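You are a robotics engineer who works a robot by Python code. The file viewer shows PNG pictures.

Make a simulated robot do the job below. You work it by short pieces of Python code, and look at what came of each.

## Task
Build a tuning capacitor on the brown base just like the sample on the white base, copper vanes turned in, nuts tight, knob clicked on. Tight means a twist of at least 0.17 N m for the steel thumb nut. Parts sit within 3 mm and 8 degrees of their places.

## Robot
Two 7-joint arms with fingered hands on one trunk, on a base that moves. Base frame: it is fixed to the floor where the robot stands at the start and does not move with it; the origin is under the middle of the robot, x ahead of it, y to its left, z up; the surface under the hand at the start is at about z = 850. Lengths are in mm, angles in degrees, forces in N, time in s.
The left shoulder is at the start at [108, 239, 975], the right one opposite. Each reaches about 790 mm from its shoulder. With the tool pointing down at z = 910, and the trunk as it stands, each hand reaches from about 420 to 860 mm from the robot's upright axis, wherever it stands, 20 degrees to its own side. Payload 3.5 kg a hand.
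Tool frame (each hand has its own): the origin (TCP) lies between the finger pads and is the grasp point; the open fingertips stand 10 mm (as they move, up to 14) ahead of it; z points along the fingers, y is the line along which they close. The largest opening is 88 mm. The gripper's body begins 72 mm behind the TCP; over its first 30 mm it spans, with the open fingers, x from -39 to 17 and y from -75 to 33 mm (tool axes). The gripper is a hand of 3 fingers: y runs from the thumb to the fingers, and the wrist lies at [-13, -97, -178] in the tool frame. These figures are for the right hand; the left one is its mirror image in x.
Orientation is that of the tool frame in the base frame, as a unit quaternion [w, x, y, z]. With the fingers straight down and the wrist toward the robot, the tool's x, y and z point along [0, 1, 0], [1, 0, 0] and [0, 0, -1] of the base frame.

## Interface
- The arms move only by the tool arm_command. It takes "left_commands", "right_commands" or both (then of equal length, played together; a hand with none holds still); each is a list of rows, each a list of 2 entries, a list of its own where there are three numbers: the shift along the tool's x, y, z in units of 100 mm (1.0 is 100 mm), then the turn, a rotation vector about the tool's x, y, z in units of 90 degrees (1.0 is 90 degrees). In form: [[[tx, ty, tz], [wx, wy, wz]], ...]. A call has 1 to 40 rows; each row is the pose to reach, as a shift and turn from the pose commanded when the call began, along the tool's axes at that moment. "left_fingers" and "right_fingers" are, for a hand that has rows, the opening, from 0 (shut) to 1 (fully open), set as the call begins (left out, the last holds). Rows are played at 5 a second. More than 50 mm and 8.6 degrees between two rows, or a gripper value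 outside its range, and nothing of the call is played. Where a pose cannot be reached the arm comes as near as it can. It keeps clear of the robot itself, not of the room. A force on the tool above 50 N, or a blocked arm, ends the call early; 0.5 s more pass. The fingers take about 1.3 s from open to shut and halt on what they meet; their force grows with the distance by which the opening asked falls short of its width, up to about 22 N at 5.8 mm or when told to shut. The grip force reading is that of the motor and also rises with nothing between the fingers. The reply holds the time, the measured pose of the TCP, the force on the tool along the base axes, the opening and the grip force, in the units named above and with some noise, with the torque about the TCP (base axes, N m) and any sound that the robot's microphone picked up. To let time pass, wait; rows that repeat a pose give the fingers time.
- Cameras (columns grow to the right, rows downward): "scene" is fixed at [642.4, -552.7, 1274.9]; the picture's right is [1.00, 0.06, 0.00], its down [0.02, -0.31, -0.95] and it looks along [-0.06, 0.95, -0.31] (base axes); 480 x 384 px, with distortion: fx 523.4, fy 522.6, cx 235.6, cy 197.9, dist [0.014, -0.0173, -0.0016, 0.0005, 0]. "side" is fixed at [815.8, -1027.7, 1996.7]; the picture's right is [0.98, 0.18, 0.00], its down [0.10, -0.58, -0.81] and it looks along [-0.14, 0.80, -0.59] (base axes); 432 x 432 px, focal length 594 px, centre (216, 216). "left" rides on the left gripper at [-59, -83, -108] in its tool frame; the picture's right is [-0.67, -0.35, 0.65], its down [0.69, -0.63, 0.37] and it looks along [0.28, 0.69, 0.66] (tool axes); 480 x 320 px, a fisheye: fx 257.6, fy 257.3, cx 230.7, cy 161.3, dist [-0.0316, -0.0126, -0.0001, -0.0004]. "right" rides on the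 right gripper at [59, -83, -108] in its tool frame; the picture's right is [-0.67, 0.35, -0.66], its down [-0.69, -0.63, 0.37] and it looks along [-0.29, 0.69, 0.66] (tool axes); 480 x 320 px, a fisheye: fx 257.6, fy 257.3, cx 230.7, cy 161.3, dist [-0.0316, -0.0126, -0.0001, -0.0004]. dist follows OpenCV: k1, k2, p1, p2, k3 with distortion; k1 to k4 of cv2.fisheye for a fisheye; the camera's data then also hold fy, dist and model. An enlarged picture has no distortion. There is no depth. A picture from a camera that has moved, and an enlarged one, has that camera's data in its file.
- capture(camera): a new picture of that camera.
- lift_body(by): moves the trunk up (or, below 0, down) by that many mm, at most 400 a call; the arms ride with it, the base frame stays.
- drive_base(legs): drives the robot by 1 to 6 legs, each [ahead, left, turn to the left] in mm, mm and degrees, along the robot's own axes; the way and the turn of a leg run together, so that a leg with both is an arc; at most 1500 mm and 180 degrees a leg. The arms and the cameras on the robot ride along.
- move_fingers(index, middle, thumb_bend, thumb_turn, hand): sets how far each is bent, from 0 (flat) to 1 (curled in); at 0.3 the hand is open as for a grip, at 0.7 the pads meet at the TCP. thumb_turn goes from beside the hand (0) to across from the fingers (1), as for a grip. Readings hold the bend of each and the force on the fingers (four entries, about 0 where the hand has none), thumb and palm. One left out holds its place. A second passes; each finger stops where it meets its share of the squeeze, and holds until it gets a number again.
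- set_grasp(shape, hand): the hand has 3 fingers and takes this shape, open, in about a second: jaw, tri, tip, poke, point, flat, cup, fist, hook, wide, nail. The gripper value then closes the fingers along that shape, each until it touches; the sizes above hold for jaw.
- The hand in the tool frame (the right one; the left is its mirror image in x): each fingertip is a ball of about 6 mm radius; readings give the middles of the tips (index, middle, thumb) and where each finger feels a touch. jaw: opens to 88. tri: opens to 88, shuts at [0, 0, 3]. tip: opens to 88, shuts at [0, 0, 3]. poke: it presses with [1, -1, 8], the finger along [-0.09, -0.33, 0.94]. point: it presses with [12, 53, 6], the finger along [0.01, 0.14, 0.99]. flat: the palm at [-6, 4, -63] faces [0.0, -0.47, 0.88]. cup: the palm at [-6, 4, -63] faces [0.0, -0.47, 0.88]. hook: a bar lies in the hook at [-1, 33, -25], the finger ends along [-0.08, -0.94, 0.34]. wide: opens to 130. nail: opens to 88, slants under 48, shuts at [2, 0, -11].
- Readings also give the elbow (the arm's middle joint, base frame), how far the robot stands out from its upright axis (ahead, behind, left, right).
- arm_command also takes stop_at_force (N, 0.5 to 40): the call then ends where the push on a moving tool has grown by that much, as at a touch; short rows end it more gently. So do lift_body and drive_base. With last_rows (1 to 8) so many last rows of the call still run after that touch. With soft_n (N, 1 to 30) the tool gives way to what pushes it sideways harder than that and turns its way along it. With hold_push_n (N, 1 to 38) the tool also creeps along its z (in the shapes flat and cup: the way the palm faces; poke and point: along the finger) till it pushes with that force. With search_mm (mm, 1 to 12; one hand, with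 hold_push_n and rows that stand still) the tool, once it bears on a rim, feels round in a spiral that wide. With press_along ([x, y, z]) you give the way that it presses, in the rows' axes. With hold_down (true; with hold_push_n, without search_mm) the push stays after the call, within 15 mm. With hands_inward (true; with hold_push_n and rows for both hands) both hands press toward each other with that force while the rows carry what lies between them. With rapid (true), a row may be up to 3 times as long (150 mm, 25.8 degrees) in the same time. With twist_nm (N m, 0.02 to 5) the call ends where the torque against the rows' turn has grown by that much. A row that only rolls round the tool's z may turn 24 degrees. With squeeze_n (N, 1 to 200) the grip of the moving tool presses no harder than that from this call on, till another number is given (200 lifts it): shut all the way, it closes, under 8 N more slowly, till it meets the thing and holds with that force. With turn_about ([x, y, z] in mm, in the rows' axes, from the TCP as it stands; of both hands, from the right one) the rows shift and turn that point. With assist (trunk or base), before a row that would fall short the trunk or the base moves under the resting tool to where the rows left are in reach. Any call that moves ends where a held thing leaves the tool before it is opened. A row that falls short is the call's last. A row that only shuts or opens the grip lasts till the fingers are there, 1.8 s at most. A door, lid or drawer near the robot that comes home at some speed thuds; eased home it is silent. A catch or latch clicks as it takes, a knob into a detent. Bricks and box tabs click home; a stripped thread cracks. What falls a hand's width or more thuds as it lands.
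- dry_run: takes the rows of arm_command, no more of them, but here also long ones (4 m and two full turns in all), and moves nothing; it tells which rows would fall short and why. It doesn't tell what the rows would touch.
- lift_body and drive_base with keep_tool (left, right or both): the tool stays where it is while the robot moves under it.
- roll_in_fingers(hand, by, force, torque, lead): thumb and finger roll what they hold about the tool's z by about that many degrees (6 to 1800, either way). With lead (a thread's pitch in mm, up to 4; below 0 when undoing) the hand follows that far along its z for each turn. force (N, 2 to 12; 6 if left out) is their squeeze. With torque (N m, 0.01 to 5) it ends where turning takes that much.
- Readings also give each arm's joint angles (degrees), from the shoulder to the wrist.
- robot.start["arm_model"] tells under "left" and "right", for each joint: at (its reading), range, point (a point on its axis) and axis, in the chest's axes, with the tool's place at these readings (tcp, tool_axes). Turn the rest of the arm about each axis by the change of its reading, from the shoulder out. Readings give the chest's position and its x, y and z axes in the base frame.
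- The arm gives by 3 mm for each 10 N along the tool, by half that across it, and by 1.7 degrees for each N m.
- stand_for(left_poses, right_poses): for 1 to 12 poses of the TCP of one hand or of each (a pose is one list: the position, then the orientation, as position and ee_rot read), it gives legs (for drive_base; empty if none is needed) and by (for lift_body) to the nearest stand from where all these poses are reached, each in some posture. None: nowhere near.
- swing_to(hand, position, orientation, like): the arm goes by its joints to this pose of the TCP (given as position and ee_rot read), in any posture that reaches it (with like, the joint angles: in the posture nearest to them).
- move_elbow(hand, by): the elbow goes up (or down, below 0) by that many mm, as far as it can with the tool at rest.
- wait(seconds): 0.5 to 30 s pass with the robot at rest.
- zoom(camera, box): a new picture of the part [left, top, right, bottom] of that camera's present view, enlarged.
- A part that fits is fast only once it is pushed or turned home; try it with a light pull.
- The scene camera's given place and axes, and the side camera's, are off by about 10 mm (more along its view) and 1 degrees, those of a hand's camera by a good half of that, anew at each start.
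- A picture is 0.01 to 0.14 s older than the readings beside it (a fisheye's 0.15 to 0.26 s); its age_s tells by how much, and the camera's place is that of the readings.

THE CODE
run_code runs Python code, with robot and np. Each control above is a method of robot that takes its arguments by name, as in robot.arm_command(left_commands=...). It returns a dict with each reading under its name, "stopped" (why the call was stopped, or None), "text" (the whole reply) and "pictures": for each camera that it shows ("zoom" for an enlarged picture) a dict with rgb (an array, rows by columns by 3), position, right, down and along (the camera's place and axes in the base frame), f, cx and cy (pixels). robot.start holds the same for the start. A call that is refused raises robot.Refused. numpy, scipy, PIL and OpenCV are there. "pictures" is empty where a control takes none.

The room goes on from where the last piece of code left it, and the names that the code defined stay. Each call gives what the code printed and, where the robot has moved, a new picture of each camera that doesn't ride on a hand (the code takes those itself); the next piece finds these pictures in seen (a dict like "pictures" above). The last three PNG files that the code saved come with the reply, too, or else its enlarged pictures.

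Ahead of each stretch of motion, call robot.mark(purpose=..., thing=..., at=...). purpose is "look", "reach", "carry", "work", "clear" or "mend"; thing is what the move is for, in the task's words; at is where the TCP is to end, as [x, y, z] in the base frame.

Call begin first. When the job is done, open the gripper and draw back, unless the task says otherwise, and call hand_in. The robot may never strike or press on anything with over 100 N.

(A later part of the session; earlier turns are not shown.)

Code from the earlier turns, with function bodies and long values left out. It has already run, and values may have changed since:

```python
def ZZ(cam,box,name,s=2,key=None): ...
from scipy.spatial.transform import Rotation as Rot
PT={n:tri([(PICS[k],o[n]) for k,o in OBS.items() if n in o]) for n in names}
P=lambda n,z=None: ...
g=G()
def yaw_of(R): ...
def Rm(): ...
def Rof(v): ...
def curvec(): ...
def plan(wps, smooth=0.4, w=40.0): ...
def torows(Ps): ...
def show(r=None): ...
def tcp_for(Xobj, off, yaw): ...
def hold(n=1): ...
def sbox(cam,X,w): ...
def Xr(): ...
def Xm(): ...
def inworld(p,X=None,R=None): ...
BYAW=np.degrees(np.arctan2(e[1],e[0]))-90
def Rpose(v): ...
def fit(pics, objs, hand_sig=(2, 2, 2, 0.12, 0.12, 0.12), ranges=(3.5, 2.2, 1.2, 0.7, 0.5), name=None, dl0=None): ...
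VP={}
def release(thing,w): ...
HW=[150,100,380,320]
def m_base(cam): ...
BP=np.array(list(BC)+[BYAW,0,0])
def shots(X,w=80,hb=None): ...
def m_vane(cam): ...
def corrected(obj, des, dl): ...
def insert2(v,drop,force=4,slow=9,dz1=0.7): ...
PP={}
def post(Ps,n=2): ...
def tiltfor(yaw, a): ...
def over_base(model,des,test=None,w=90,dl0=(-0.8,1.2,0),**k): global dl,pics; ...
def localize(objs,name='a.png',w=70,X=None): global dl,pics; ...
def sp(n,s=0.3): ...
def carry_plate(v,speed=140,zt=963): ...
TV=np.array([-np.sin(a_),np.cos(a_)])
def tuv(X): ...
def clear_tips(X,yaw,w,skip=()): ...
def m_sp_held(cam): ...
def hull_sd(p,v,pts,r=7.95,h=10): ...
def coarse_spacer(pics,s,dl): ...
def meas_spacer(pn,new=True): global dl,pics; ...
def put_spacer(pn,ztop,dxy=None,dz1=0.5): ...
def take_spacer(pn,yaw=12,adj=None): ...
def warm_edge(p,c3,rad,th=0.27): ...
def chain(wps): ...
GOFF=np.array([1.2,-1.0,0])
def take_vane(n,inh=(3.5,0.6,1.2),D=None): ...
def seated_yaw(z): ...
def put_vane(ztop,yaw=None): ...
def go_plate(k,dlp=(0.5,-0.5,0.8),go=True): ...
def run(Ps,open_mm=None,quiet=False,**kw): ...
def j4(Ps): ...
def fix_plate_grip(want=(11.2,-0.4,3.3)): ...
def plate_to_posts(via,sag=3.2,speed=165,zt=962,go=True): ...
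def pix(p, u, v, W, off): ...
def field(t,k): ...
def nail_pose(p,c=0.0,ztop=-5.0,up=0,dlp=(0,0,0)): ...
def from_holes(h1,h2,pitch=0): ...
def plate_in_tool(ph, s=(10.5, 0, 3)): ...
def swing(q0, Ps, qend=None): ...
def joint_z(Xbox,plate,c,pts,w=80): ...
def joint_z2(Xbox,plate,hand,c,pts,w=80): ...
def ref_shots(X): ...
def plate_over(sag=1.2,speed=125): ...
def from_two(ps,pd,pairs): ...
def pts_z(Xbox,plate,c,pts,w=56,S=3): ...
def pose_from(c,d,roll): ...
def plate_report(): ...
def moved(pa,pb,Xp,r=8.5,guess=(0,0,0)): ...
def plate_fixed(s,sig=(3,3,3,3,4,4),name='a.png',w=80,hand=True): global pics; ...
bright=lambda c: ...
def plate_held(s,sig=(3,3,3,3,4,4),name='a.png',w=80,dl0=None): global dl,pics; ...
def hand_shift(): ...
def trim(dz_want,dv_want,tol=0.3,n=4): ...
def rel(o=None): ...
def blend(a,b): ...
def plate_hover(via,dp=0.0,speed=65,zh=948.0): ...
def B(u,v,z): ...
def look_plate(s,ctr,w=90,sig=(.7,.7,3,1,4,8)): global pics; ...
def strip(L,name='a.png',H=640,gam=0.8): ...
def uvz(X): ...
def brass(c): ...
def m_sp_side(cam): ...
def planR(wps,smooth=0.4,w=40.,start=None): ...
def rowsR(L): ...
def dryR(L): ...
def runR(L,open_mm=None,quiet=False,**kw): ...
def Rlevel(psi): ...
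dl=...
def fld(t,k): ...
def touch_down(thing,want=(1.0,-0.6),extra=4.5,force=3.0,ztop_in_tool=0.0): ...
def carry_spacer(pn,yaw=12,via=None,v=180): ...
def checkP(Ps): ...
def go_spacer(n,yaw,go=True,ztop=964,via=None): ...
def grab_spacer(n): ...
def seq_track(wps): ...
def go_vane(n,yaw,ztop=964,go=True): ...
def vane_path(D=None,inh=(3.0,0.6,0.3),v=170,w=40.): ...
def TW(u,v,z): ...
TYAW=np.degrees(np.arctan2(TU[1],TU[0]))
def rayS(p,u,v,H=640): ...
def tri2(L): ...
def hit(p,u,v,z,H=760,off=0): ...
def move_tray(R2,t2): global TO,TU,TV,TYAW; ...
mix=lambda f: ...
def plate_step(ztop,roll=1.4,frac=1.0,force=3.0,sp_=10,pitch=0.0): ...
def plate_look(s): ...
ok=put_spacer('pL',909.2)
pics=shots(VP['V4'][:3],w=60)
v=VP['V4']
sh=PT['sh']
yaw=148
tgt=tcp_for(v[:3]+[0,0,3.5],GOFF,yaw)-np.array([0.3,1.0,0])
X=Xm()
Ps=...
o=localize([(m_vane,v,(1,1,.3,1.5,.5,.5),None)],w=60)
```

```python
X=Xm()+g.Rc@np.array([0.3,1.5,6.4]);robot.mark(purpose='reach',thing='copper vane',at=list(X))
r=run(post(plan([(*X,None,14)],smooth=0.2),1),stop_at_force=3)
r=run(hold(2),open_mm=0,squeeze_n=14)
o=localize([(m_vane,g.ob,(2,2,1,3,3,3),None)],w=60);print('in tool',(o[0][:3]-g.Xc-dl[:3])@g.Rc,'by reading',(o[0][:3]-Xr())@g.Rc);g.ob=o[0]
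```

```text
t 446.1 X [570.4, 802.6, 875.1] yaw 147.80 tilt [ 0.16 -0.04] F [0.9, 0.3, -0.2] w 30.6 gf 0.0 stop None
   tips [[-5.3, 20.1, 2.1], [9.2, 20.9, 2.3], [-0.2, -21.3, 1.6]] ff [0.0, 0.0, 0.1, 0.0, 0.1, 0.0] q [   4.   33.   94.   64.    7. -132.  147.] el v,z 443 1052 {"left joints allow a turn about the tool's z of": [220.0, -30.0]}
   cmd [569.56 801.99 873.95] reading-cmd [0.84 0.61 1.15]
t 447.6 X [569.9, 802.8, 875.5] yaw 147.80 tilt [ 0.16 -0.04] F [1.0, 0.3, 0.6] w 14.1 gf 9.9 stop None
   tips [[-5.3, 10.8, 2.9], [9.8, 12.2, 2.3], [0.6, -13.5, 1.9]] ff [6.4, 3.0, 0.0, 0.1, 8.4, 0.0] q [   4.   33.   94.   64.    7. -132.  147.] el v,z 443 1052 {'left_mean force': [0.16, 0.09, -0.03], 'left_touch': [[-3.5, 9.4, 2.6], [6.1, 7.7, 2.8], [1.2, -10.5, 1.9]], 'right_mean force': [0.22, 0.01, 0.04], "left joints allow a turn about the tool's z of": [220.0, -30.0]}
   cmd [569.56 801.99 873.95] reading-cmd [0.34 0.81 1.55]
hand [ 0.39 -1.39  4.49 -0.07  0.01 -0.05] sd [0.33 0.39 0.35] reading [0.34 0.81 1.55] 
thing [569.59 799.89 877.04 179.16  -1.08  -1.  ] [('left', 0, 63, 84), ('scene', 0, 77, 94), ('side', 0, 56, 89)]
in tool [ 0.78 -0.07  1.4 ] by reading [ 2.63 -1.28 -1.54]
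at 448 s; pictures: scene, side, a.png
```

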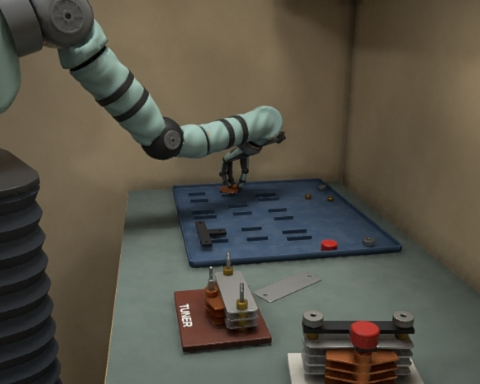

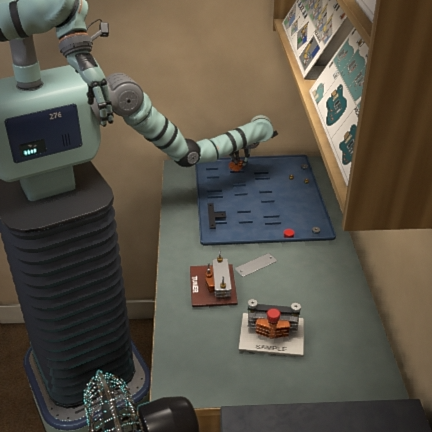

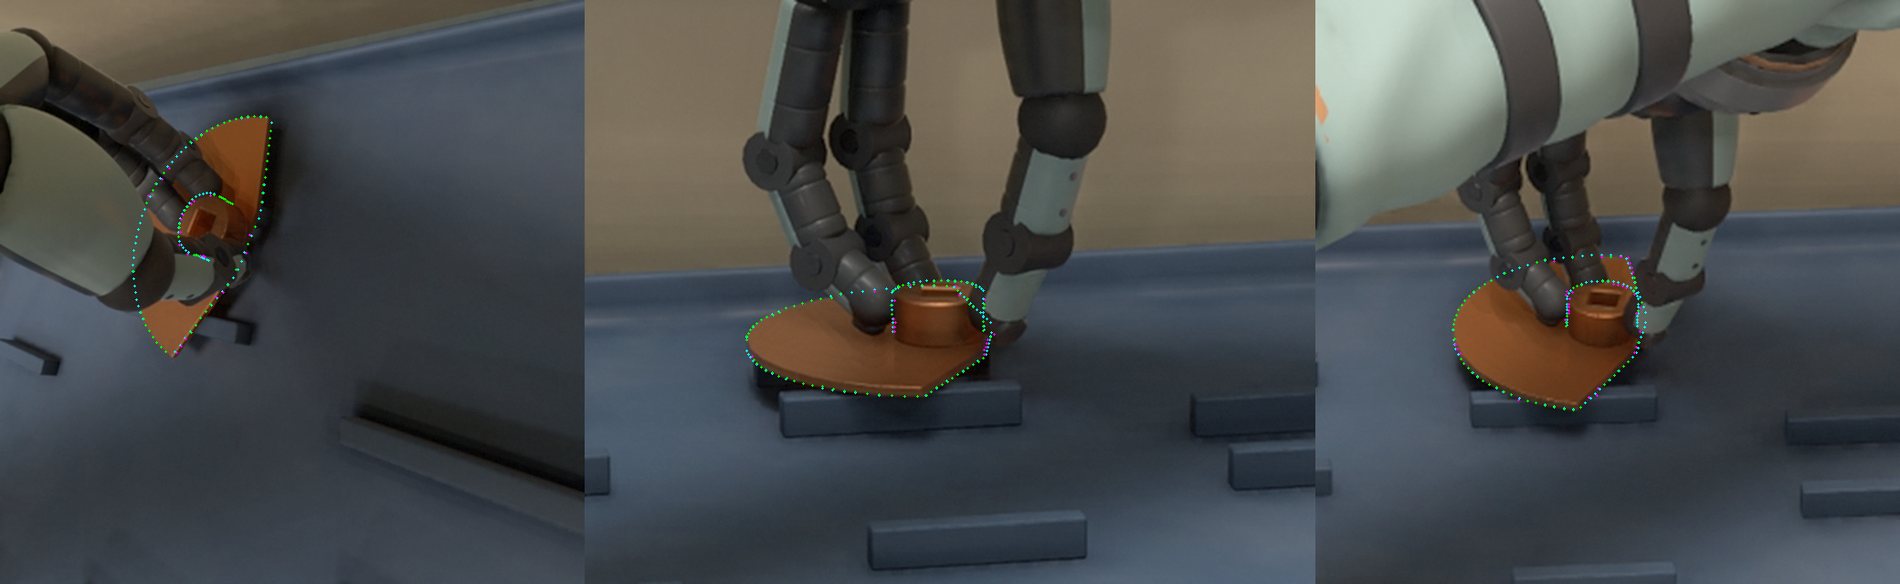

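```python
yaw=yaw_of(g.Rc)+14.4-g.ob[3];g.des=np.array([*PT['sh'][:2],954.5,BYAW,0,0]);X=Xm()
tgt=tcp_for(g.des[:3],(2.0,-0.3,0.5),yaw)-np.array([-0.8,1.2,1.0])
Ps=post(plan([(X[0],X[1]-3,X[2]+30,None,80),(595,480,948,62,170),(tgt[0]+6,tgt[1]+120,966,yaw+14,170),(tgt[0],tgt[1]+6,964,yaw,150),(*tgt,yaw,45)],w=41,smooth=0.5),2)
assert checkP(Ps) and len(Ps)<=40
robot.mark(purpose='carry',thing='copper vane',at=list(tgt))
r=run(Ps)
if not r['stopped']:
    s=g.des.copy();s[:3]=Xr()+g.Rc@[2,-0.5,0.5];g.ob=over_base(m_vane,s,dl0=Xr()-g.Xc);print('in tool',(g.ob[:3]-g.Xc-dl[:3])@g.Rc,'des-ob',g.des-g.ob);print(seated_yaw(902.3))
```

```text
30 every row is in reach j4 max 133 j6 min -140 j7 max 147 el v max 444 end [   8.   12.   -3.  118.   28. -117.   76.]
t 453.7 X [572.8, 162.3, 955.1] yaw -16.42 tilt [0.18 0.14] F [0.1, -0.1, -0.8] w 12.3 gf 14.2 stop None
   tips [[-4.9, 9.0, 3.1], [8.3, 12.5, 2.8], [0.6, -13.5, 1.9]] ff [7.7, 4.4, 0.0, 0.0, 10.7, 0.1] q [   8.   17.   -6.  119.   33. -120.   83.] el v,z 349 1005 {'left_mean force': [-0.04, 0.11, -1.06], 'left_touch': [[-3.2, 7.1, 3.2], [7.2, 8.3, 3.1], [1.5, -10.5, 1.8]], 'right_mean force': [-0.12, 0.3, 0.06], "left joints allow a turn about the tool's z of": [320.0, -50.0]}
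   cmd [573.88 164.   954.  ] reading-cmd [-1.08 -1.7   1.1 ]
thing [573.2  167.4  953.84  14.31   1.07   1.92] sd [0.07 0.15 0.11 0.19 0.11 0.19] 
base [ 0.04  0.01 -0.02 -0.05 -0.   -0.  ] hand [-2.02  0.8   1.71] [('left', 0, 59, 80), ('left', 1, 76, 80), ('scene', 0, 73, 90), ('scene', 1, 49, 53), ('side', 0, 71, 90), ('side', 1, 50, 56)]
in tool [2.87 0.53 1.87] des-ob [ 0.17 -0.2   0.66 -0.29 -1.07 -1.92]
seated [573.61 167.49 902.78  11.82   0.45  -0.03] 0.24038793340305947 [('left', 0, 77, 89), ('left', 1, 74, 78), ('scene', 0, 51, 59), ('scene', 1, 50, 53), ('side', 0, 62, 80), ('side', 1, 50, 55)]
11.819299053539558
at 454 s; pictures: scene, side, a.png
```

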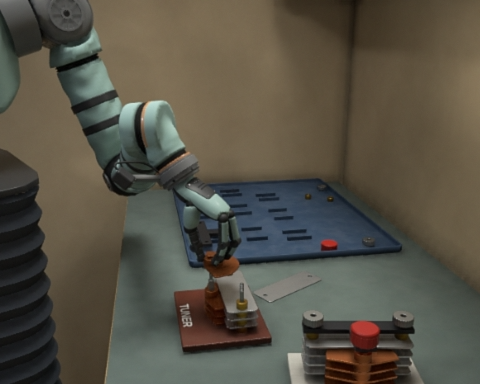

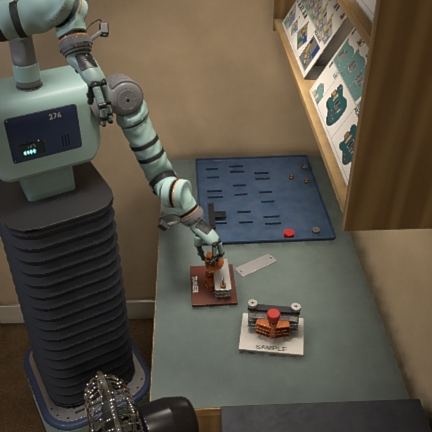

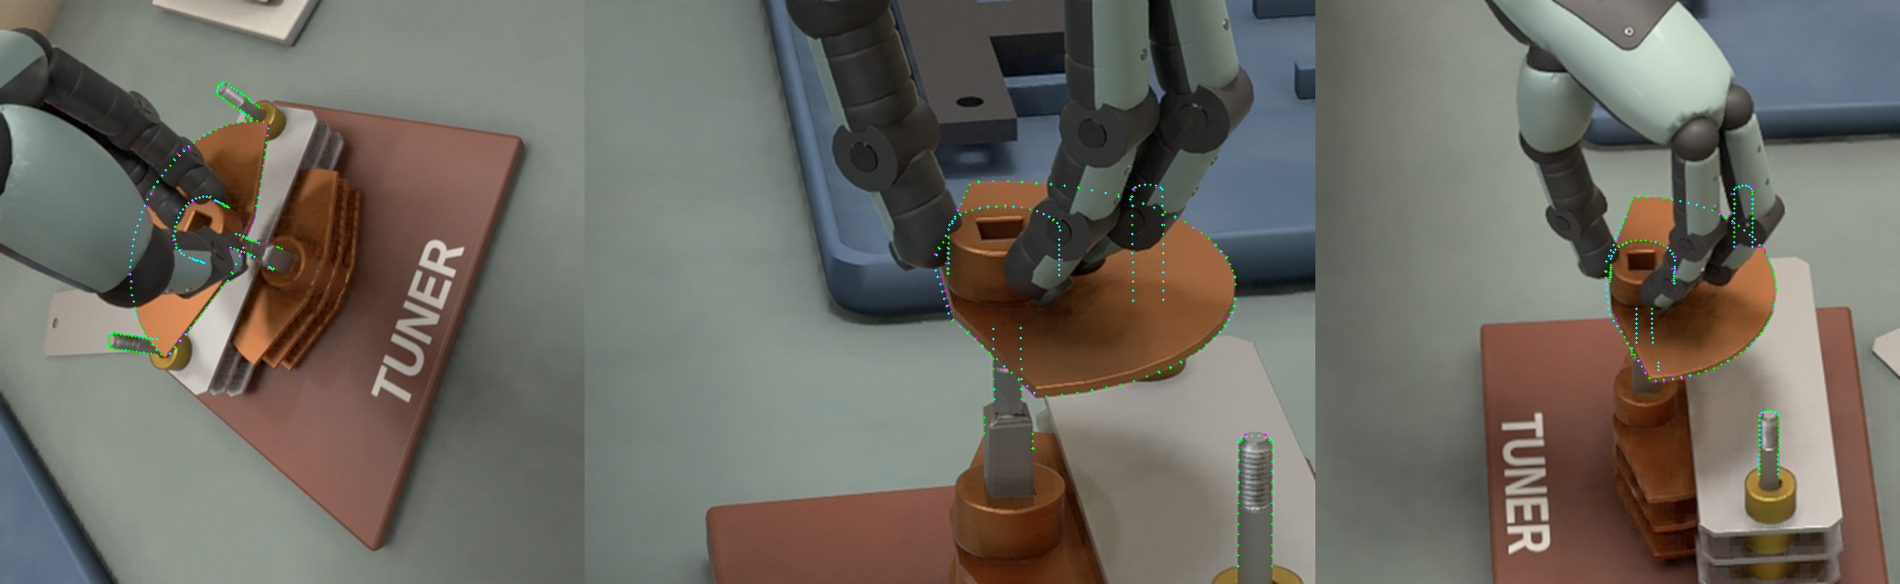

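```python
d=g.des.copy();d[2]=g.ob[2];d[3]=14.0;d[4]=0;d[5]=0.6
v=corrected(g.ob,d,dl);drop=g.ob[2]-914.3-0.4;print(v,drop)
robot.mark(purpose='carry',thing='copper vane',at=[v[0],v[1],v[2]-drop])
r=insert2(v,drop,dz1=1.0,force=4.5)
strip([ZZ('scene',sbox('scene',P('sh',912),80),None),ZZ('side',sbox('side',P('sh',912),60),None)])
```

```text
[574.   163.84 954.02 -17.06  -1.08  -1.32] 39.14328005900459
t 456.3 X [573.1, 164.2, 915.1] yaw -17.08 tilt [-0.61 -1.3 ] F [-0.3, 0.2, -0.9] w 12.0 gf 14.8 stop None
   tips [[-4.9, 9.0, 3.1], [8.3, 12.5, 2.8], [0.6, -13.5, 1.9]] ff [8.4, 4.5, 0.2, 0.0, 11.0, 0.0] q [   5.   21.  -11.  115.   26. -107.   83.] el v,z 370 1006 {'left_touch': [[-2.8, 7.0, 2.5], [8.3, 8.1, 2.8], [0.8, -9.5, 1.6]], "left joints allow a turn about the tool's z of": [310.0, -50.0]}
   cmd [574.   163.84 914.87] wanted z 914.873729672214
at 456 s; pictures: scene, side, a.png
```

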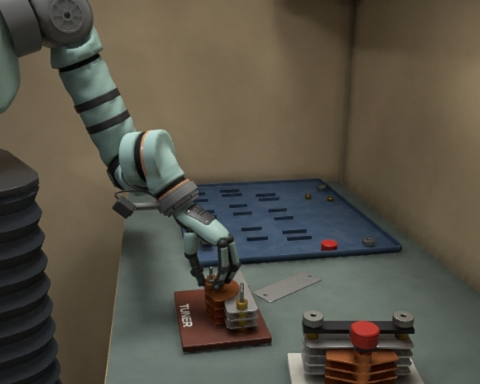

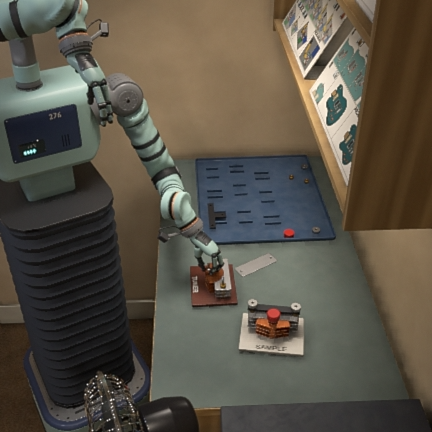

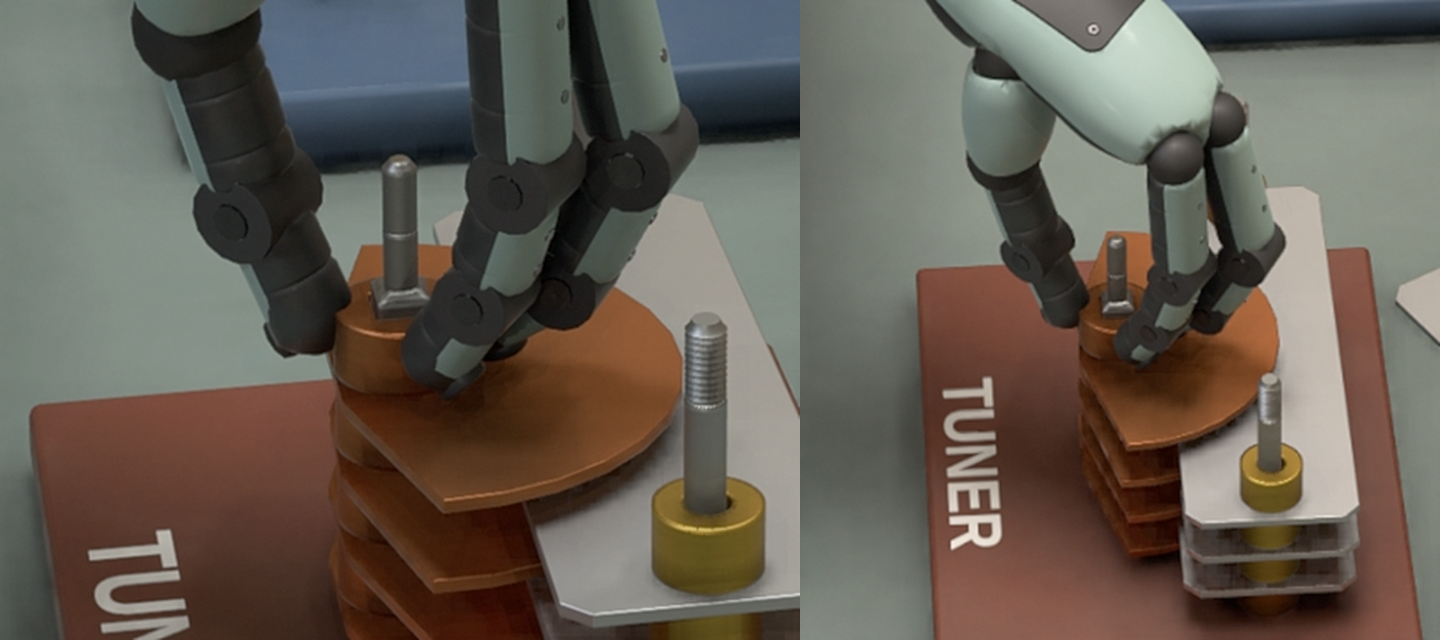

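```python
release('copper vane',31)
pics=shots(P('sh',910),w=90)
o,_,sd=fit(pics[1:],[(m_vane,[*PT['sh'][:2],914.3,BYAW,0,0],(.4,.4,1,4,1.5,1.5),None),(m_base,BP,(.3,.3,.1,.3,.01,.01),None)],ranges=(1.5,.8,.5));print(o[0],o[1]-BP,g.fitinfo)
PP[1]=plate_fixed(PP[1],sig=(2,2,.2,2,.2,.2),name='b.png',w=100);print(tuv(PP[1]))
X=TW(70,-275,858);A=ZZ('scene',sbox('scene',X,110),'a.png',s=2);Bq=ZZ('side',sbox('side',X,84),'c.png',s=2)
Xc=TW(-127,-272,858);A2=ZZ('scene',sbox('scene',Xc,40),'b.png',s=2)
```

```text
[573.72 167.28 914.89  14.06  -0.15   1.92] [-0.04  0.16  0.   -0.01  0.   -0.  ] [('scene', 0, 77, 97), ('scene', 1, 46, 56), ('side', 0, 65, 91), ('side', 1, 55, 66)]
plate [692.24 283.26 852.41 -46.32  -0.2    0.01] [('scene', 0, 131, 136), ('side', 0, 84, 140)] in tool (readings) [148.95  76.59  62.54] axes [[0.872, 0.489, 0.006], [-0.008, 0.027, -1.0]]
[  26.03 -393.  ]
at 458 s; pictures: scene, side, a.png, c.png, b.png
```

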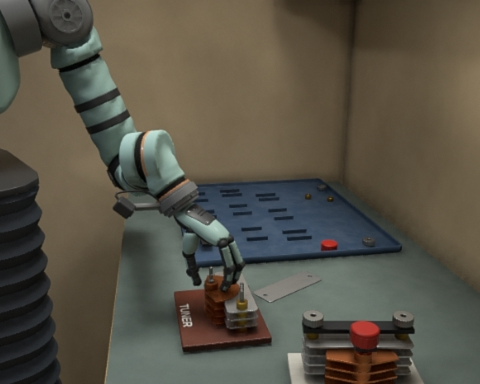

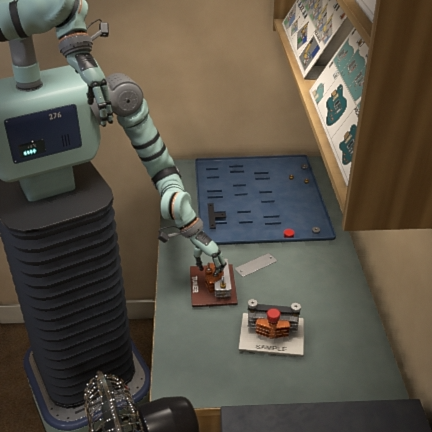

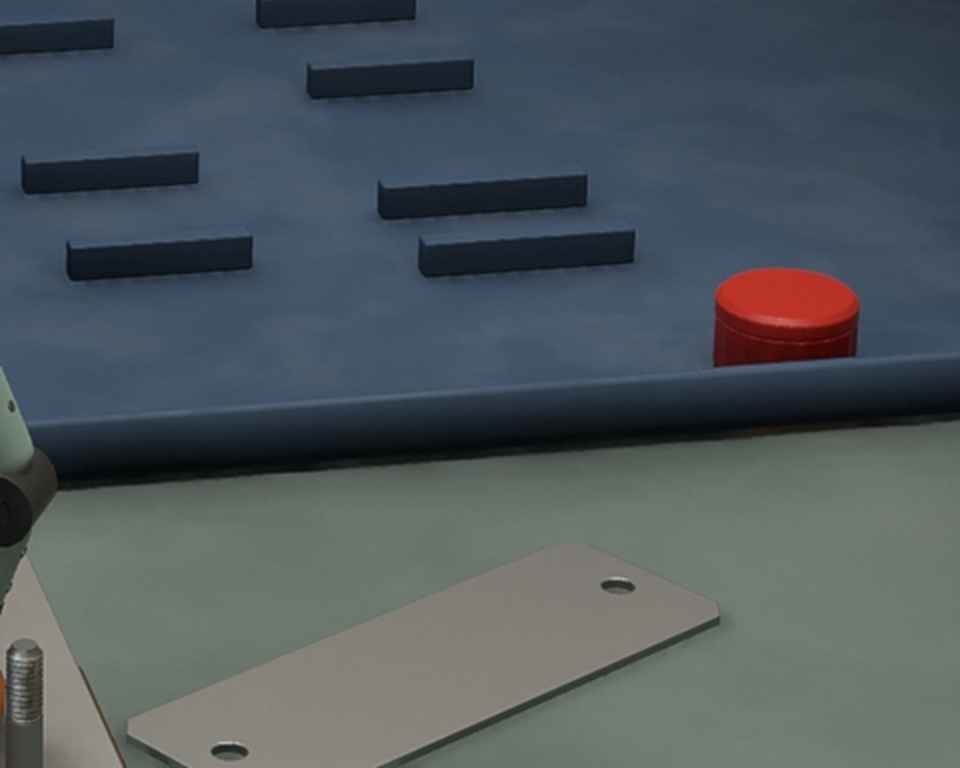

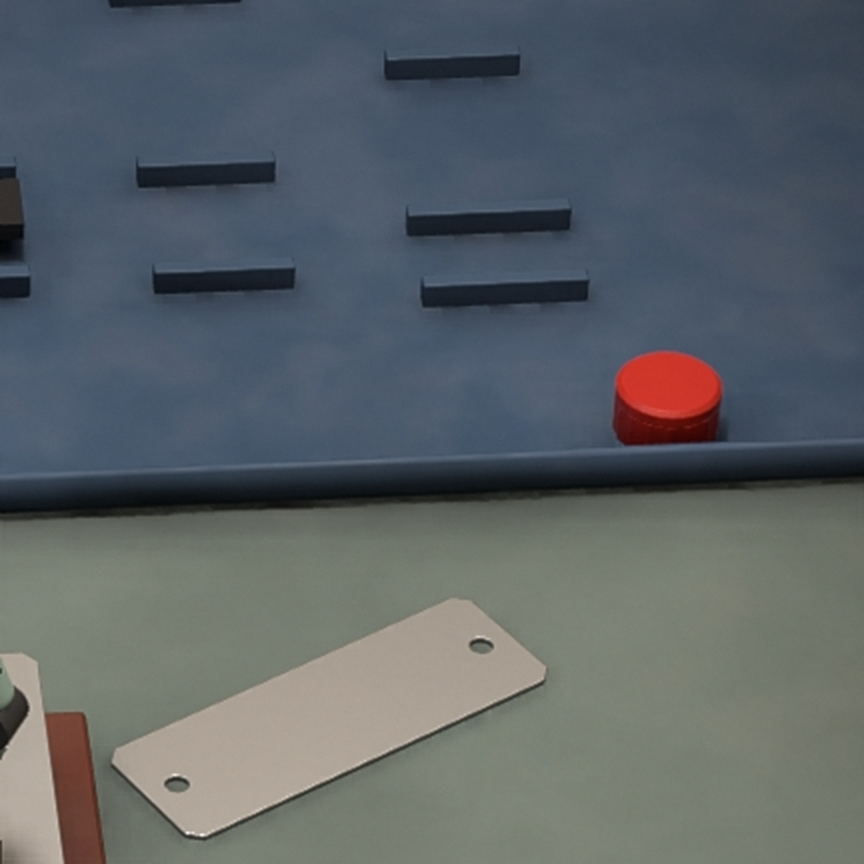

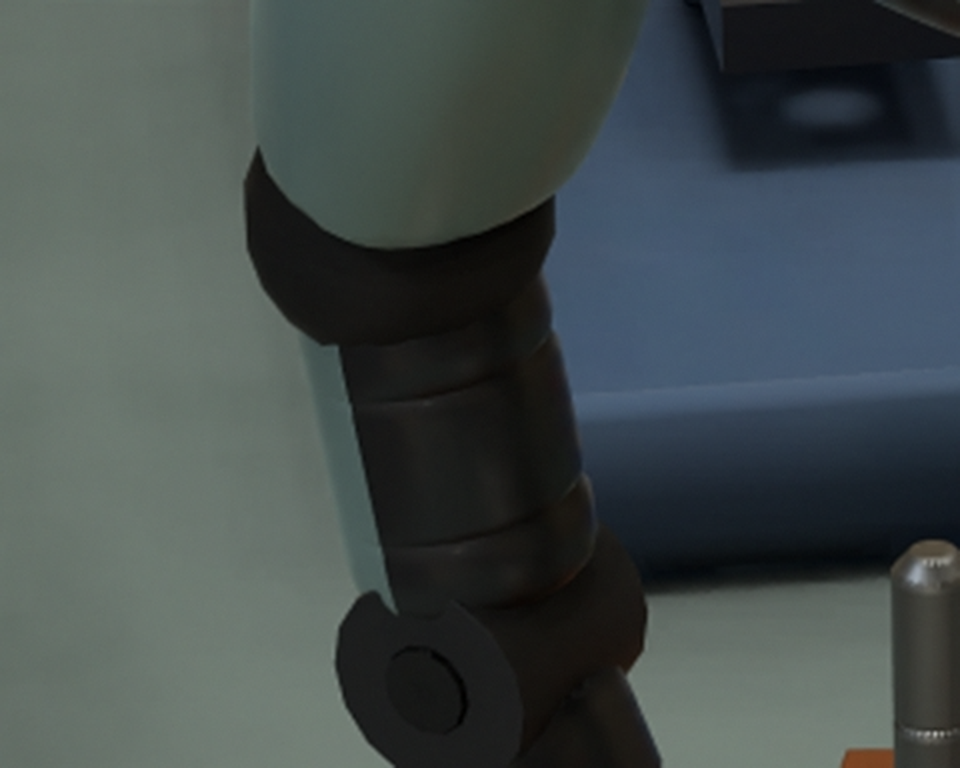

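```python
def vz_line(p,u,v,H):
    o,d=rayS(p,u,v,H);return np.array([tuv(o)[1],o[2]]),np.array([d[:2]@TV,d[2]])
def meet(a,b):
    t=np.linalg.solve(np.c_[a[1],-b[1]],b[0]-a[0]);return a[0]+t[0]*a[1]
ga=A['rgb'].astype(float).mean(2);gb=Bq['rgb'].astype(float).mean(2)
print('scene col',np.round(A['rgb'][186:236,245:256].mean((1,2))).astype(int).tolist())
print('side col',np.round(Bq['rgb'][220:256,210:221].mean((1,2))).astype(int).tolist())
print('top',meet(vz_line(A,500,388,768),vz_line(Bq,430,454,864)),'bottom',meet(vz_line(A,500,455,768),vz_line(Bq,430,496,864)))
print(tuv(hit(A,500,452,850.6,H=768)),tuv(hit(Bq,430,494,850.6,H=864)))
# base corners
for u,v in [(85,713)]: print('base corner',uvz(hit(Bq,u,v,862.6,H=864)),tuv(hit(Bq,u,v,862.6,H=864)))
print('sample',tuv(PT['snL']),tuv(PT['snR']),tuv(PT['pL']),tuv(PT['pR']),tuv(PT['K']))
for t in g.log:
    if fld(t,'left_shape')=='nail': print(fld(t,'time_s'),fld(t,'left_position'),'w',fld(t,'left_width'),'gf',fld(t,'left_finger_force'),'F',fld(t,'left_force'),fld(t,'left_finger forces')[:-5],fld(t,'left_fingertips'),'T',fld(t,'left_touch'),[l for l in t.split('\n') if l.startswith('stopped')][:1])
```

```text
scene col [86, 85, 84, 84, 85, 85, 88, 94, 91, 82, 71, 62, 58, 56, 54, 51, 49, 48, 46, 43, 41, 38, 35, 32, 30, 28, 27, 26, 24, 22, 21, 18, 15, 12, 10, 9, 9, 12, 19, 22, 22, 27, 58, 79, 85, 87, 90, 91, 92, 93]
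side col [91, 91, 90, 90, 90, 91, 91, 89, 98, 98, 87, 70, 60, 58, 54, 51, 46, 42, 37, 33, 29, 26, 23, 21, 19, 16, 13, 20, 32, 34, 39, 65, 85, 89, 91, 93]
top [-290.82  863.78] bottom [-291.25  848.04]
[  68.21 -295.13] [  66.56 -293.45]
base corner [ 37.47  77.78 862.6 ] [ -44.92 -400.06]
sample [ -12.7  -637.71] [  93.21 -656.9 ] [ -82.04 -424.57] [ -80.48 -532.18] [ 136.84 -277.24]
83.8 [689.7, 280.1, 884.2] w 46.8 gf 0.1 F [-1.0, 0.7, 0.3] [0.0, 0.0, 0.1, 0.0, 0.0, [[-0.2, 29.4, -10.3], [7.5, -2.7, -40.2], [-1.1, -29.9, -11.0]] T None []
85.1 [688.9, 280.5, 853.3] w 46.8 gf 0.1 F [-0.2, -0.8, 0.6] [0.0, 0.0, 0.0, 0.0, 0.1, [[-0.2, 29.4, -10.3], [7.5, -2.7, -40.2], [-1.1, -29.9, -11.0]] T None []
90.6 [687.6, 281.8, 857.9] w 38.4 gf 5.4 F [-0.7, 0.3, 0.1] [4.9, 0.0, 0.0, 0.0, 4.8, [[-1.5, 23.2, -10.2], [6.9, -3.2, -47.6], [-1.3, -27.4, -10.7]] T [[3.3, 20.8, -4.4], -, [2.7, -24.2, -5.4]] []
93.2 [678.7, 272.7, 939.4] w 26.3 gf 4.3 F [0.8, 0.3, 0.0] [0.0, 0.0, 0.1, 0.1, 0.1, [[-2.5, 18.3, -11.4], [7.9, -2.9, -41.0], [-1.2, -20.6, -11.2]] T None ['stopped in row 9 (left hand): the held thing left the tool; the commanded pose is now the measured one']
184.9 [554.3, 575.4, 871.0] w 47.9 gf 0.0 F [-0.6, 0.5, 0.8] [0.0, 0.0, 0.0, 0.0, 0.0, [[-0.1, 30.7, -11.4], [7.0, -3.3, -40.4], [-0.1, -31.4, -10.5]] T None []
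187.0 [549.9, 576.6, 857.0] w 47.8 gf 0.1 F [-1.0, 0.6, 0.5] [0.0, 0.0, 0.0, 0.1, 0.0, [[-0.1, 30.7, -11.4], [7.0, -3.3, -40.4], [-0.1, -31.4, -10.5]] T None ["stopped in row 8 (left hand): the force on the tool changed by as much as was asked; the commanded pose now lies on the row's line, as far along as the tool got"]
188.0 [549.3, 573.8, 856.7] w 47.9 gf 0.1 F [0.6, 0.7, 3.6] [4.3, 0.0, 0.1, 0.0, 0.0, [[0.7, 28.6, -11.5], [7.0, -3.3, -40.4], [-0.1, -31.4, -10.5]] T [[-3.0, 27.9, -3.6], -, -] []
189.7 [549.7, 574.1, 856.6] w 39.3 gf 5.4 F [0.4, -0.1, 2.0] [3.6, 0.0, 0.1, 0.0, 5.0, [[-0.8, 25.2, -11.6], [7.4, -2.0, -47.4], [0.2, -25.3, -11.3]] T [[2.0, 22.3, -6.0], -, [-0.9, -21.4, -7.3]] []
191.6 [551.3, 575.1, 864.1] w 38.7 gf 4.8 F [-0.6, -0.7, -0.5] [3.3, 0.1, 0.0, 0.0, 5.7, [[-0.8, 25.2, -11.6], [7.4, -2.0, -47.4], [0.2, -25.3, -11.3]] T [[2.8, 22.5, -6.2], -, [-0.2, -22.4, -6.2]] []
194.0 [587.8, 634.5, 860.3] w 38.4 gf 4.9 F [-0.5, 0.1, -0.3] [3.6, 0.0, 0.0, 0.0, 6.5, [[-0.8, 25.2, -11.6], [7.4, -2.0, -47.4], [-1.3, -25.2, -10.2]] T [[3.0, 21.5, -6.5], -, [-0.7, -21.8, -6.0]] []
195.4 [590.0, 634.8, 860.0] w 47.8 gf 0.2 F [0.6, 0.4, 1.0] [0.0, 0.1, 0.0, 0.0, 0.1, [[-1.4, 28.5, -10.6], [7.3, -3.4, -40.4], [0.1, -30.9, -10.3]] T None []
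196.5 [591.2, 623.0, 888.0] w 47.8 gf 0.0 F [-0.4, -0.1, 0.3] [0.1, 0.0, 0.0, 0.0, 0.1, [[-1.4, 28.5, -10.6], [7.3, -3.4, -40.4], [0.1, -30.9, -10.3]] T None []
222.8 [611.0, 441.1, 867.5] w 48.7 gf 0.0 F [-0.2, 0.7, -0.4] [0.0, 0.1, 0.1, 0.0, 0.0, [[0.5, 30.0, -10.5], [8.8, -2.5, -38.3], [0.7, -30.5, -11.0]] T None []
224.1 [611.0, 440.3, 857.4] w 48.7 gf 0.1 F [0.0, -0.4, 0.6] [0.1, 0.1, 0.0, 0.0, 0.0, [[0.5, 30.0, -10.5], [8.8, -2.5, -38.3], [0.7, -30.5, -11.0]] T None []
225.3 [609.5, 439.6, 859.3] w 38.5 gf 5.0 F [0.7, -0.3, 2.7] [4.6, 0.0, 0.0, 0.1, 5.7, [[-1.5, 23.8, -10.9], [6.9, -3.1, -45.2], [-1.7, -25.2, -11.0]] T [[1.0, 21.1, -7.4], -, [-1.6, -22.7, -6.0]] []
226.8 [611.5, 440.6, 864.7] w 25.3 gf 5.8 F [0.0, 0.7, 0.3] [0.0, 0.0, 0.1, 0.0, 0.1, [[-1.8, 17.3, -10.2], [7.3, -2.6, -40.8], [-0.2, -20.2, -12.3]] T None ['stopped in row 6 (left hand): the held thing left the tool; the commanded pose is now the measured one']
229.2 [681.8, 615.5, 893.8] w 23.9 gf 0.0 F [0.1, 0.7, -0.5] [0.0, 0.0, 0.0, 0.0, 0.0, [[-1.4, 18.2, -11.7], [7.3, -3.2, -39.4], [-0.7, -18.3, -12.9]] T None []
at 458 s; pictures: none, as the robot has not moved
```

```python
p=PP[1].copy();p[2]=852.6;p[4:]=0;PP[1]=p;Rp=Rpose(p);yw=p[3]
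pin=p[:3]+25*Rp[:,1];print(pin,tuv(pin))
g.Xc=Xr()+[0.3,-0.5,-0.5];X=Xm()
tg=np.array([pin[0],pin[1],888]);tl=tiltfor(yw,1.0)
Ps=post(plan([(X[0],X[1],958,None,130,(0,0)),(X[0]+55,X[1]+55,958,-30,180),(tg[0],tg[1],905,yw,180,tl),(*tg,yw,90)]),0)
assert checkP(Ps)
robot.mark(purpose='mend',thing='stator plate',at=[tg[0],tg[1],848])
r=run(Ps,quiet=True)
g.r=robot.set_grasp(shape='nail',hand='left')
Ps=post(plan([(tg[0],tg[1],870,None,40),(tg[0],tg[1],853,None,30)],smooth=0.3),1)
r=run(Ps,open_mm=48,squeeze_n=5)
A=ZZ('scene',sbox('scene',pin+[0,0,8],60),None);Bq=ZZ('side',sbox('side',pin+[0,0,8],50),None);H_=inworld(ZZ('left',HW,None));strip([H_,A,Bq])
T=Xr()+np.array(g.r['left_fingertips'])@Rm().T;print(((T-pin)@Rp).round(1))
```

```text
[710.32 300.53 852.6 ] [  47.57 -380.32]
11 every row is in reach j4 max 119 j6 min -115 j7 max 83 el v max 472 end [ -5.  46.   6.  94.  62. -62.  18.]
t 463.2 X [709.1, 300.6, 854.5] yaw -46.42 tilt [-0.36 -0.64] F [0.1, -0.4, -0.5] w 48.5 gf 0.1 stop None
   tips [[-0.1, 29.2, -9.9], [6.6, -3.5, -40.3], [-0.4, -31.5, -10.3]] ff [0.0, 0.0, 0.0, 0.0, 0.1, 0.0] q [ -4.  42.   5.  90.  59. -59.  14.] el v,z 465 1064 {"left joints allow a turn about the tool's z of": [110.0, -160.0]}
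   cmd [710.32 300.53 853.  ] reading-cmd [-1.22  0.07  1.5 ]
[[ 28.2  -1.   12.2]
 [ -4.9   5.6  42.2]
 [-32.5  -1.2  11.8]]
at 463 s; pictures: scene, side, a.png
```

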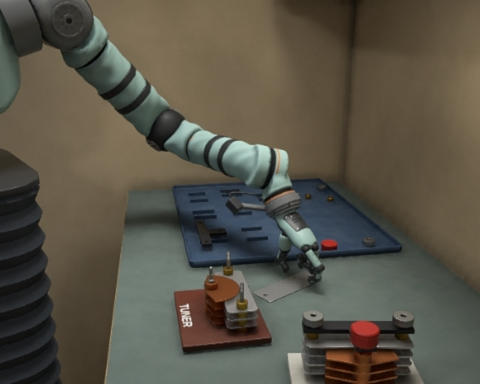

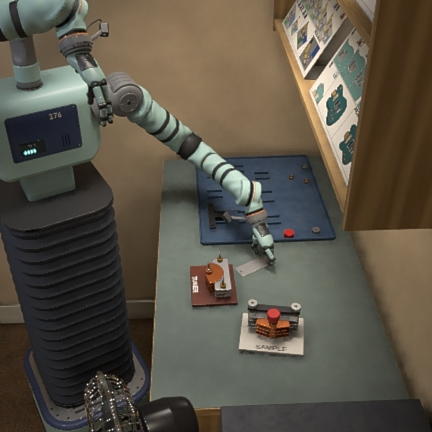

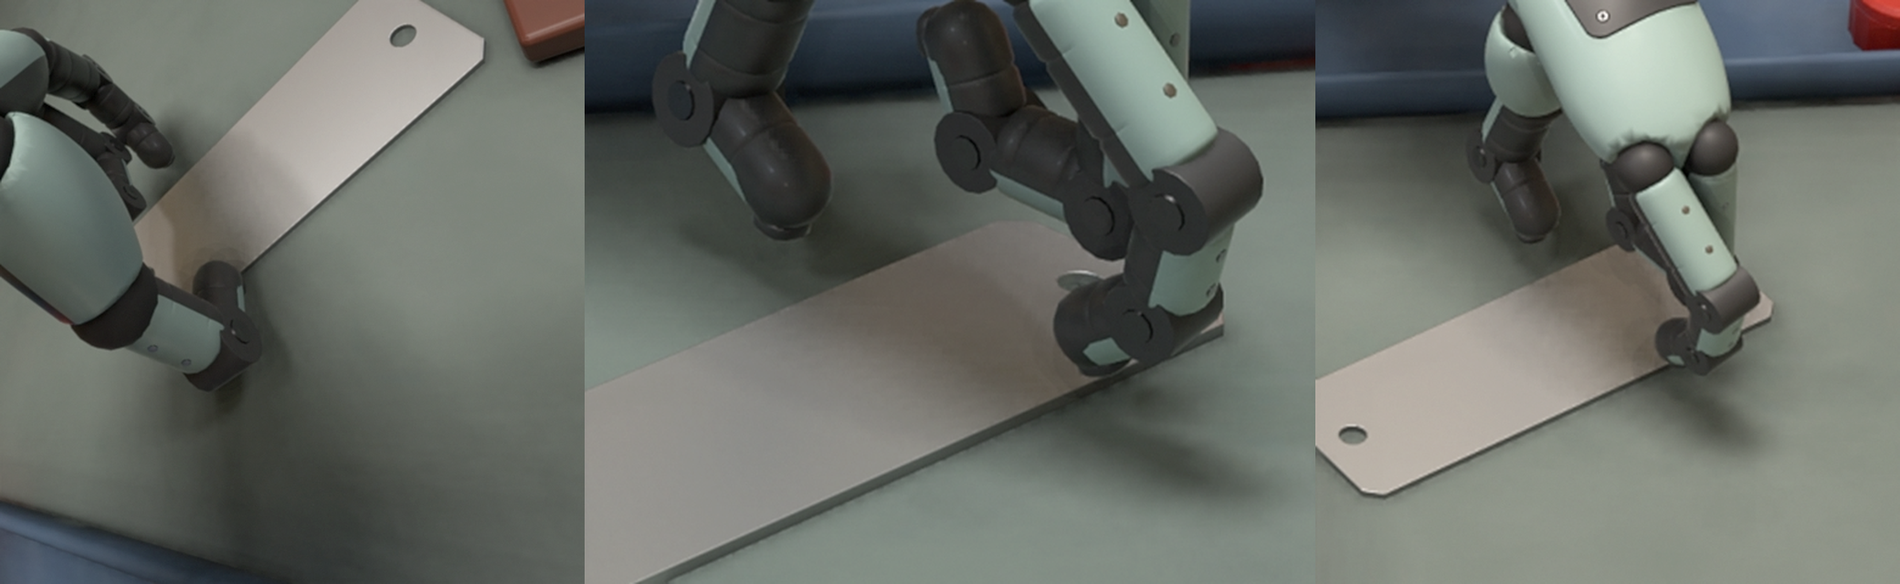

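```python
X=Xm()+Rp[:,0]*1.8;Rk=g.Rc
r=run(plan([(X[0],X[1],X[2]-3,None,14),(X[0],X[1],X[2]-11,None,7)],smooth=0.2),stop_at_force=3.0);g.Rc=Rk
r=run(hold(3),hold_push_n=3);g.Rc=Rk
A=ZZ('scene',sbox('scene',pin+[0,0,8],60),None);Bq=ZZ('side',sbox('side',pin+[0,0,8],50),None);H_=inworld(ZZ('left',HW,None));strip([H_,A,Bq])
T=Xr()+np.array(g.r['left_fingertips'])@Rm().T;print(((T-pin)@Rp).round(1))
```

```text
t 465.4 X [710.9, 298.5, 845.6] yaw -46.42 tilt [-0.36 -0.64] F [-0.2, 0.8, 0.7] w 48.3 gf 0.1 stop stopped in row 8 (left hand): the force on the tool changed by as much as was asked; the commanded pose now lies on the row's line, as far along as the tool got
   tips [[-0.1, 29.2, -9.9], [6.6, -3.5, -40.3], [-0.4, -31.5, -10.3]] ff [0.0, 0.0, 0.0, 0.0, 0.4, 0.0] q [ -4.  42.   5.  88.  59. -57.  13.] el v,z 457 1066 {'left_touch': [None, None, [3.3, -28.1, -3.4]], "left joints allow a turn about the tool's z of": [110.0, -160.0], 'stopped in row 8 (left hand)': "the force on the tool changed by as much as was asked; the commanded pose now lies on the row's line, as far along as the tool got"}
   cmd [710.9 298.5 845.6] reading-cmd [-0.66 -0.73  3.6 ]
t 466.3 X [711.0, 298.5, 845.4] yaw -46.42 tilt [-0.36 -0.64] F [0.0, -0.2, 2.8] w 48.3 gf 0.0 stop None
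   tips [[-0.1, 29.2, -9.9], [6.6, -3.5, -40.3], [-0.4, -31.5, -10.3]] ff [0.1, 0.1, 0.0, 0.0, 3.0, 0.0] q [ -4.  42.   5.  88.  59. -57.  13.] el v,z 457 1063 {'left_mean force': [-0.33, 0.16, 2.45], 'left_touch': [None, None, [3.3, -27.0, -4.2]], 'right_mean force': [0.13, 0.37, -0.05], "left joints allow a turn about the tool's z of": [100.0, -160.0]}
   cmd [711.  298.5 845.4] reading-cmd [ 0.1  0.  -0.2]
[[ 31.   -1.1   3.1]
 [ -2.    5.6  33.1]
 [-29.7  -1.3   2.7]]
at 466 s; pictures: scene, side, a.png
```

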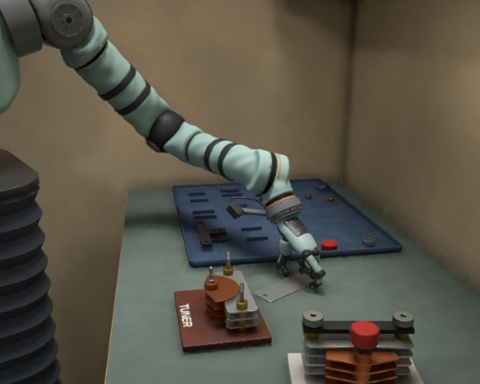

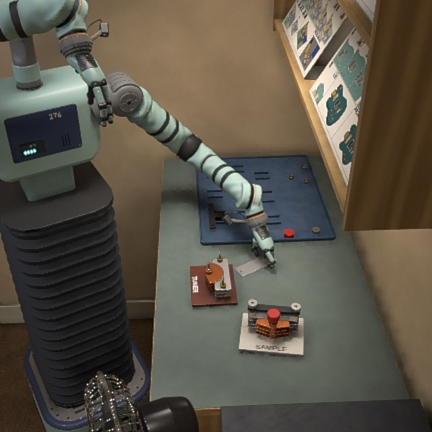

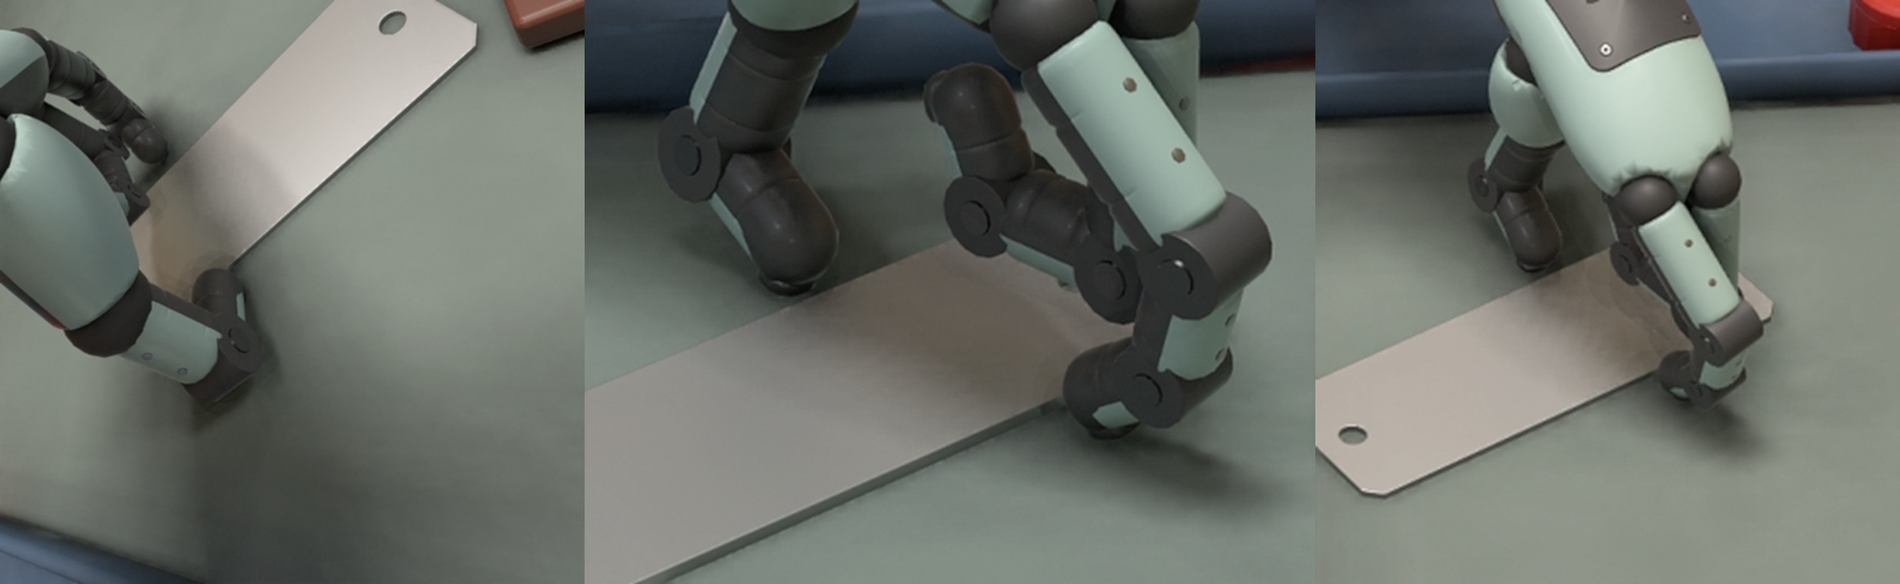

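```python
c=curvec();v=c.copy();v[4:6]=c[4:6]-np.array(tiltfor(yw,1.1));v[2]+=0.4
r=run(np.repeat([v],4,0),hold_push_n=3);g.Rc=Rof(v)
T=Xr()+np.array(g.r['left_fingertips'])@Rm().T;print(((T-pin)@Rp).round(1))
```

```text
t 467.3 X [711.0, 298.5, 846.5] yaw -46.42 tilt [ 0.15 -0.06] F [-0.3, -0.4, 3.3] w 48.0 gf 0.1 stop None
   tips [[-0.7, 30.0, -11.3], [6.6, -3.5, -40.3], [-0.4, -31.5, -10.3]] ff [1.1, 0.1, 0.0, 0.1, 1.3, 0.0] q [ -3.  42.   4.  88.  59. -58.  13.] el v,z 457 1065 {'left_mean force': [0.08, -0.05, 2.32], 'left_touch': [[-3.1, 28.4, -3.9], None, [3.2, -28.5, -3.9]], 'right_mean force': [-0.15, -0.1, -0.28], "left joints allow a turn about the tool's z of": [100.0, -160.0]}
   cmd [711.  298.5 846.5] reading-cmd [0.  0.  0.7]
[[ 31.9  -1.7   5.2]
 [ -1.5   5.6  34.2]
 [-29.6  -1.3   4.2]]
at 467 s; pictures: scene, side
```

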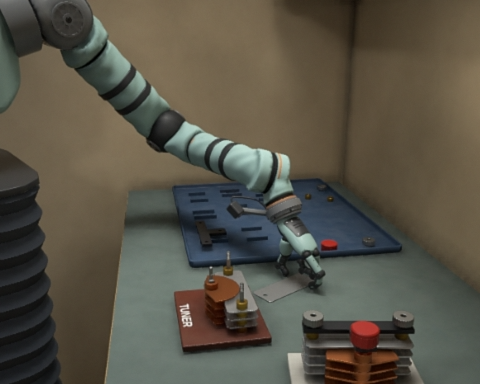

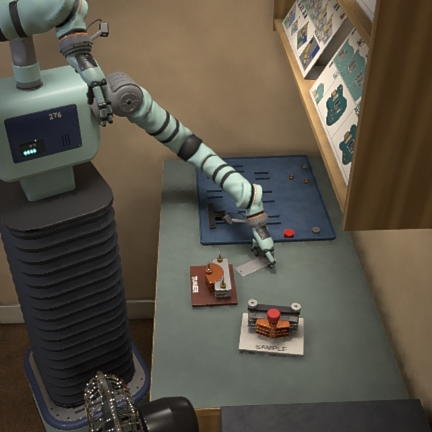

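```python
Q0=np.array([*Xm()[:2],850.6]);Xrel=(Xm()-Q0)@Rp;Rrel=Rp.T@g.Rc
def key(u,v,lift,yaw_,sp_):
    R=Rot.from_euler('ZX',[yaw_,np.degrees(np.arcsin(lift/88))],degrees=True).as_matrix()
    return (TW(u,v,850.6+lift+0.7)+R@Xrel,R@Rrel,sp_)
q=tuv(Q0);print(q)
L=planR([key(q[0],q[1]+1,9,yw+3,30),key(47,-338,15.5,TYAW,70),key(47,-307,15.5,TYAW,70),key(47,-307,12.3,TYAW,25)],smooth=0.3,w=42)
t=dryR(L);print(len(L),t.split('\n')[0]);assert t.startswith('every row');rows=rowsR(L);Rk=g.Rc
robot.mark(purpose='mend',thing='stator plate',at=list(L[-1][0]))
r1=robot.arm_command(left_commands=torows(hold(4)),left_fingers=0.0,squeeze_n=5,hold_push_n=3);g.log.append(r1['text'])
if r1['left_width']>35 and r1['left_finger forces'][4]>2:
    r=robot.arm_command(left_commands=rows);g.log.append(r['text']);g.r=r;show(r1);show(r)
    g.Xc=Xr();g.Rc=L[-1][1] if r['stopped'] is None else Rm()
else: g.r=r1;show();g.Xc=Xr()
X=TW(47,-325,862)
A=ZZ('scene',sbox('scene',X,90),None);Bq=ZZ('side',sbox('side',X,70),None);H_=inworld(ZZ('left',HW,None));strip([H_,A,Bq])
```

```text
[  47.77 -382.45]
13 every row is in reach
t 468.6 X [711.2, 298.6, 846.0] yaw -46.42 tilt [ 0.15 -0.06] F [-0.2, -0.2, 1.8] w 38.7 gf 4.5 stop None
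   tips [[-1.4, 23.8, -10.7], [6.7, -2.9, -43.8], [-1.3, -28.1, -10.4]] ff [5.7, 0.1, 0.0, 0.0, 5.5, 0.0] q [ -3.  42.   4.  88.  59. -58.  13.] el v,z 456 1064 {'left_mean force': [-0.16, -0.07, 2.44], 'left_touch': [[1.3, 22.0, -5.3], None, [1.8, -23.3, -5.3]], 'right_mean force': [-0.09, -0.13, 0.1], "left joints allow a turn about the tool's z of": [100.0, -160.0]}
t 470.2 X [707.9, 314.5, 858.2] yaw -25.81 tilt [ 6.93 -2.42] F [0.2, -0.2, -0.2] w 23.7 gf 0.0 stop stopped in row 6 (left hand): the held thing left the tool; the commanded pose is now the measured one
   tips [[-1.6, 15.2, -10.9], [6.9, -2.5, -39.9], [-1.1, -18.1, -12.0]] ff [0.0, 0.0, 0.0, 0.2, 0.1, 0.1] q [ -3.  33.   8.  96.  35. -75.  42.] el v,z 441 1035 {"left joints allow a turn about the tool's z of": [150.0, -140.0], 'stopped in row 6 (left hand)': 'the held thing left the tool; the commanded pose is now the measured one'}
at 471 s; pictures: scene, side, a.png
```

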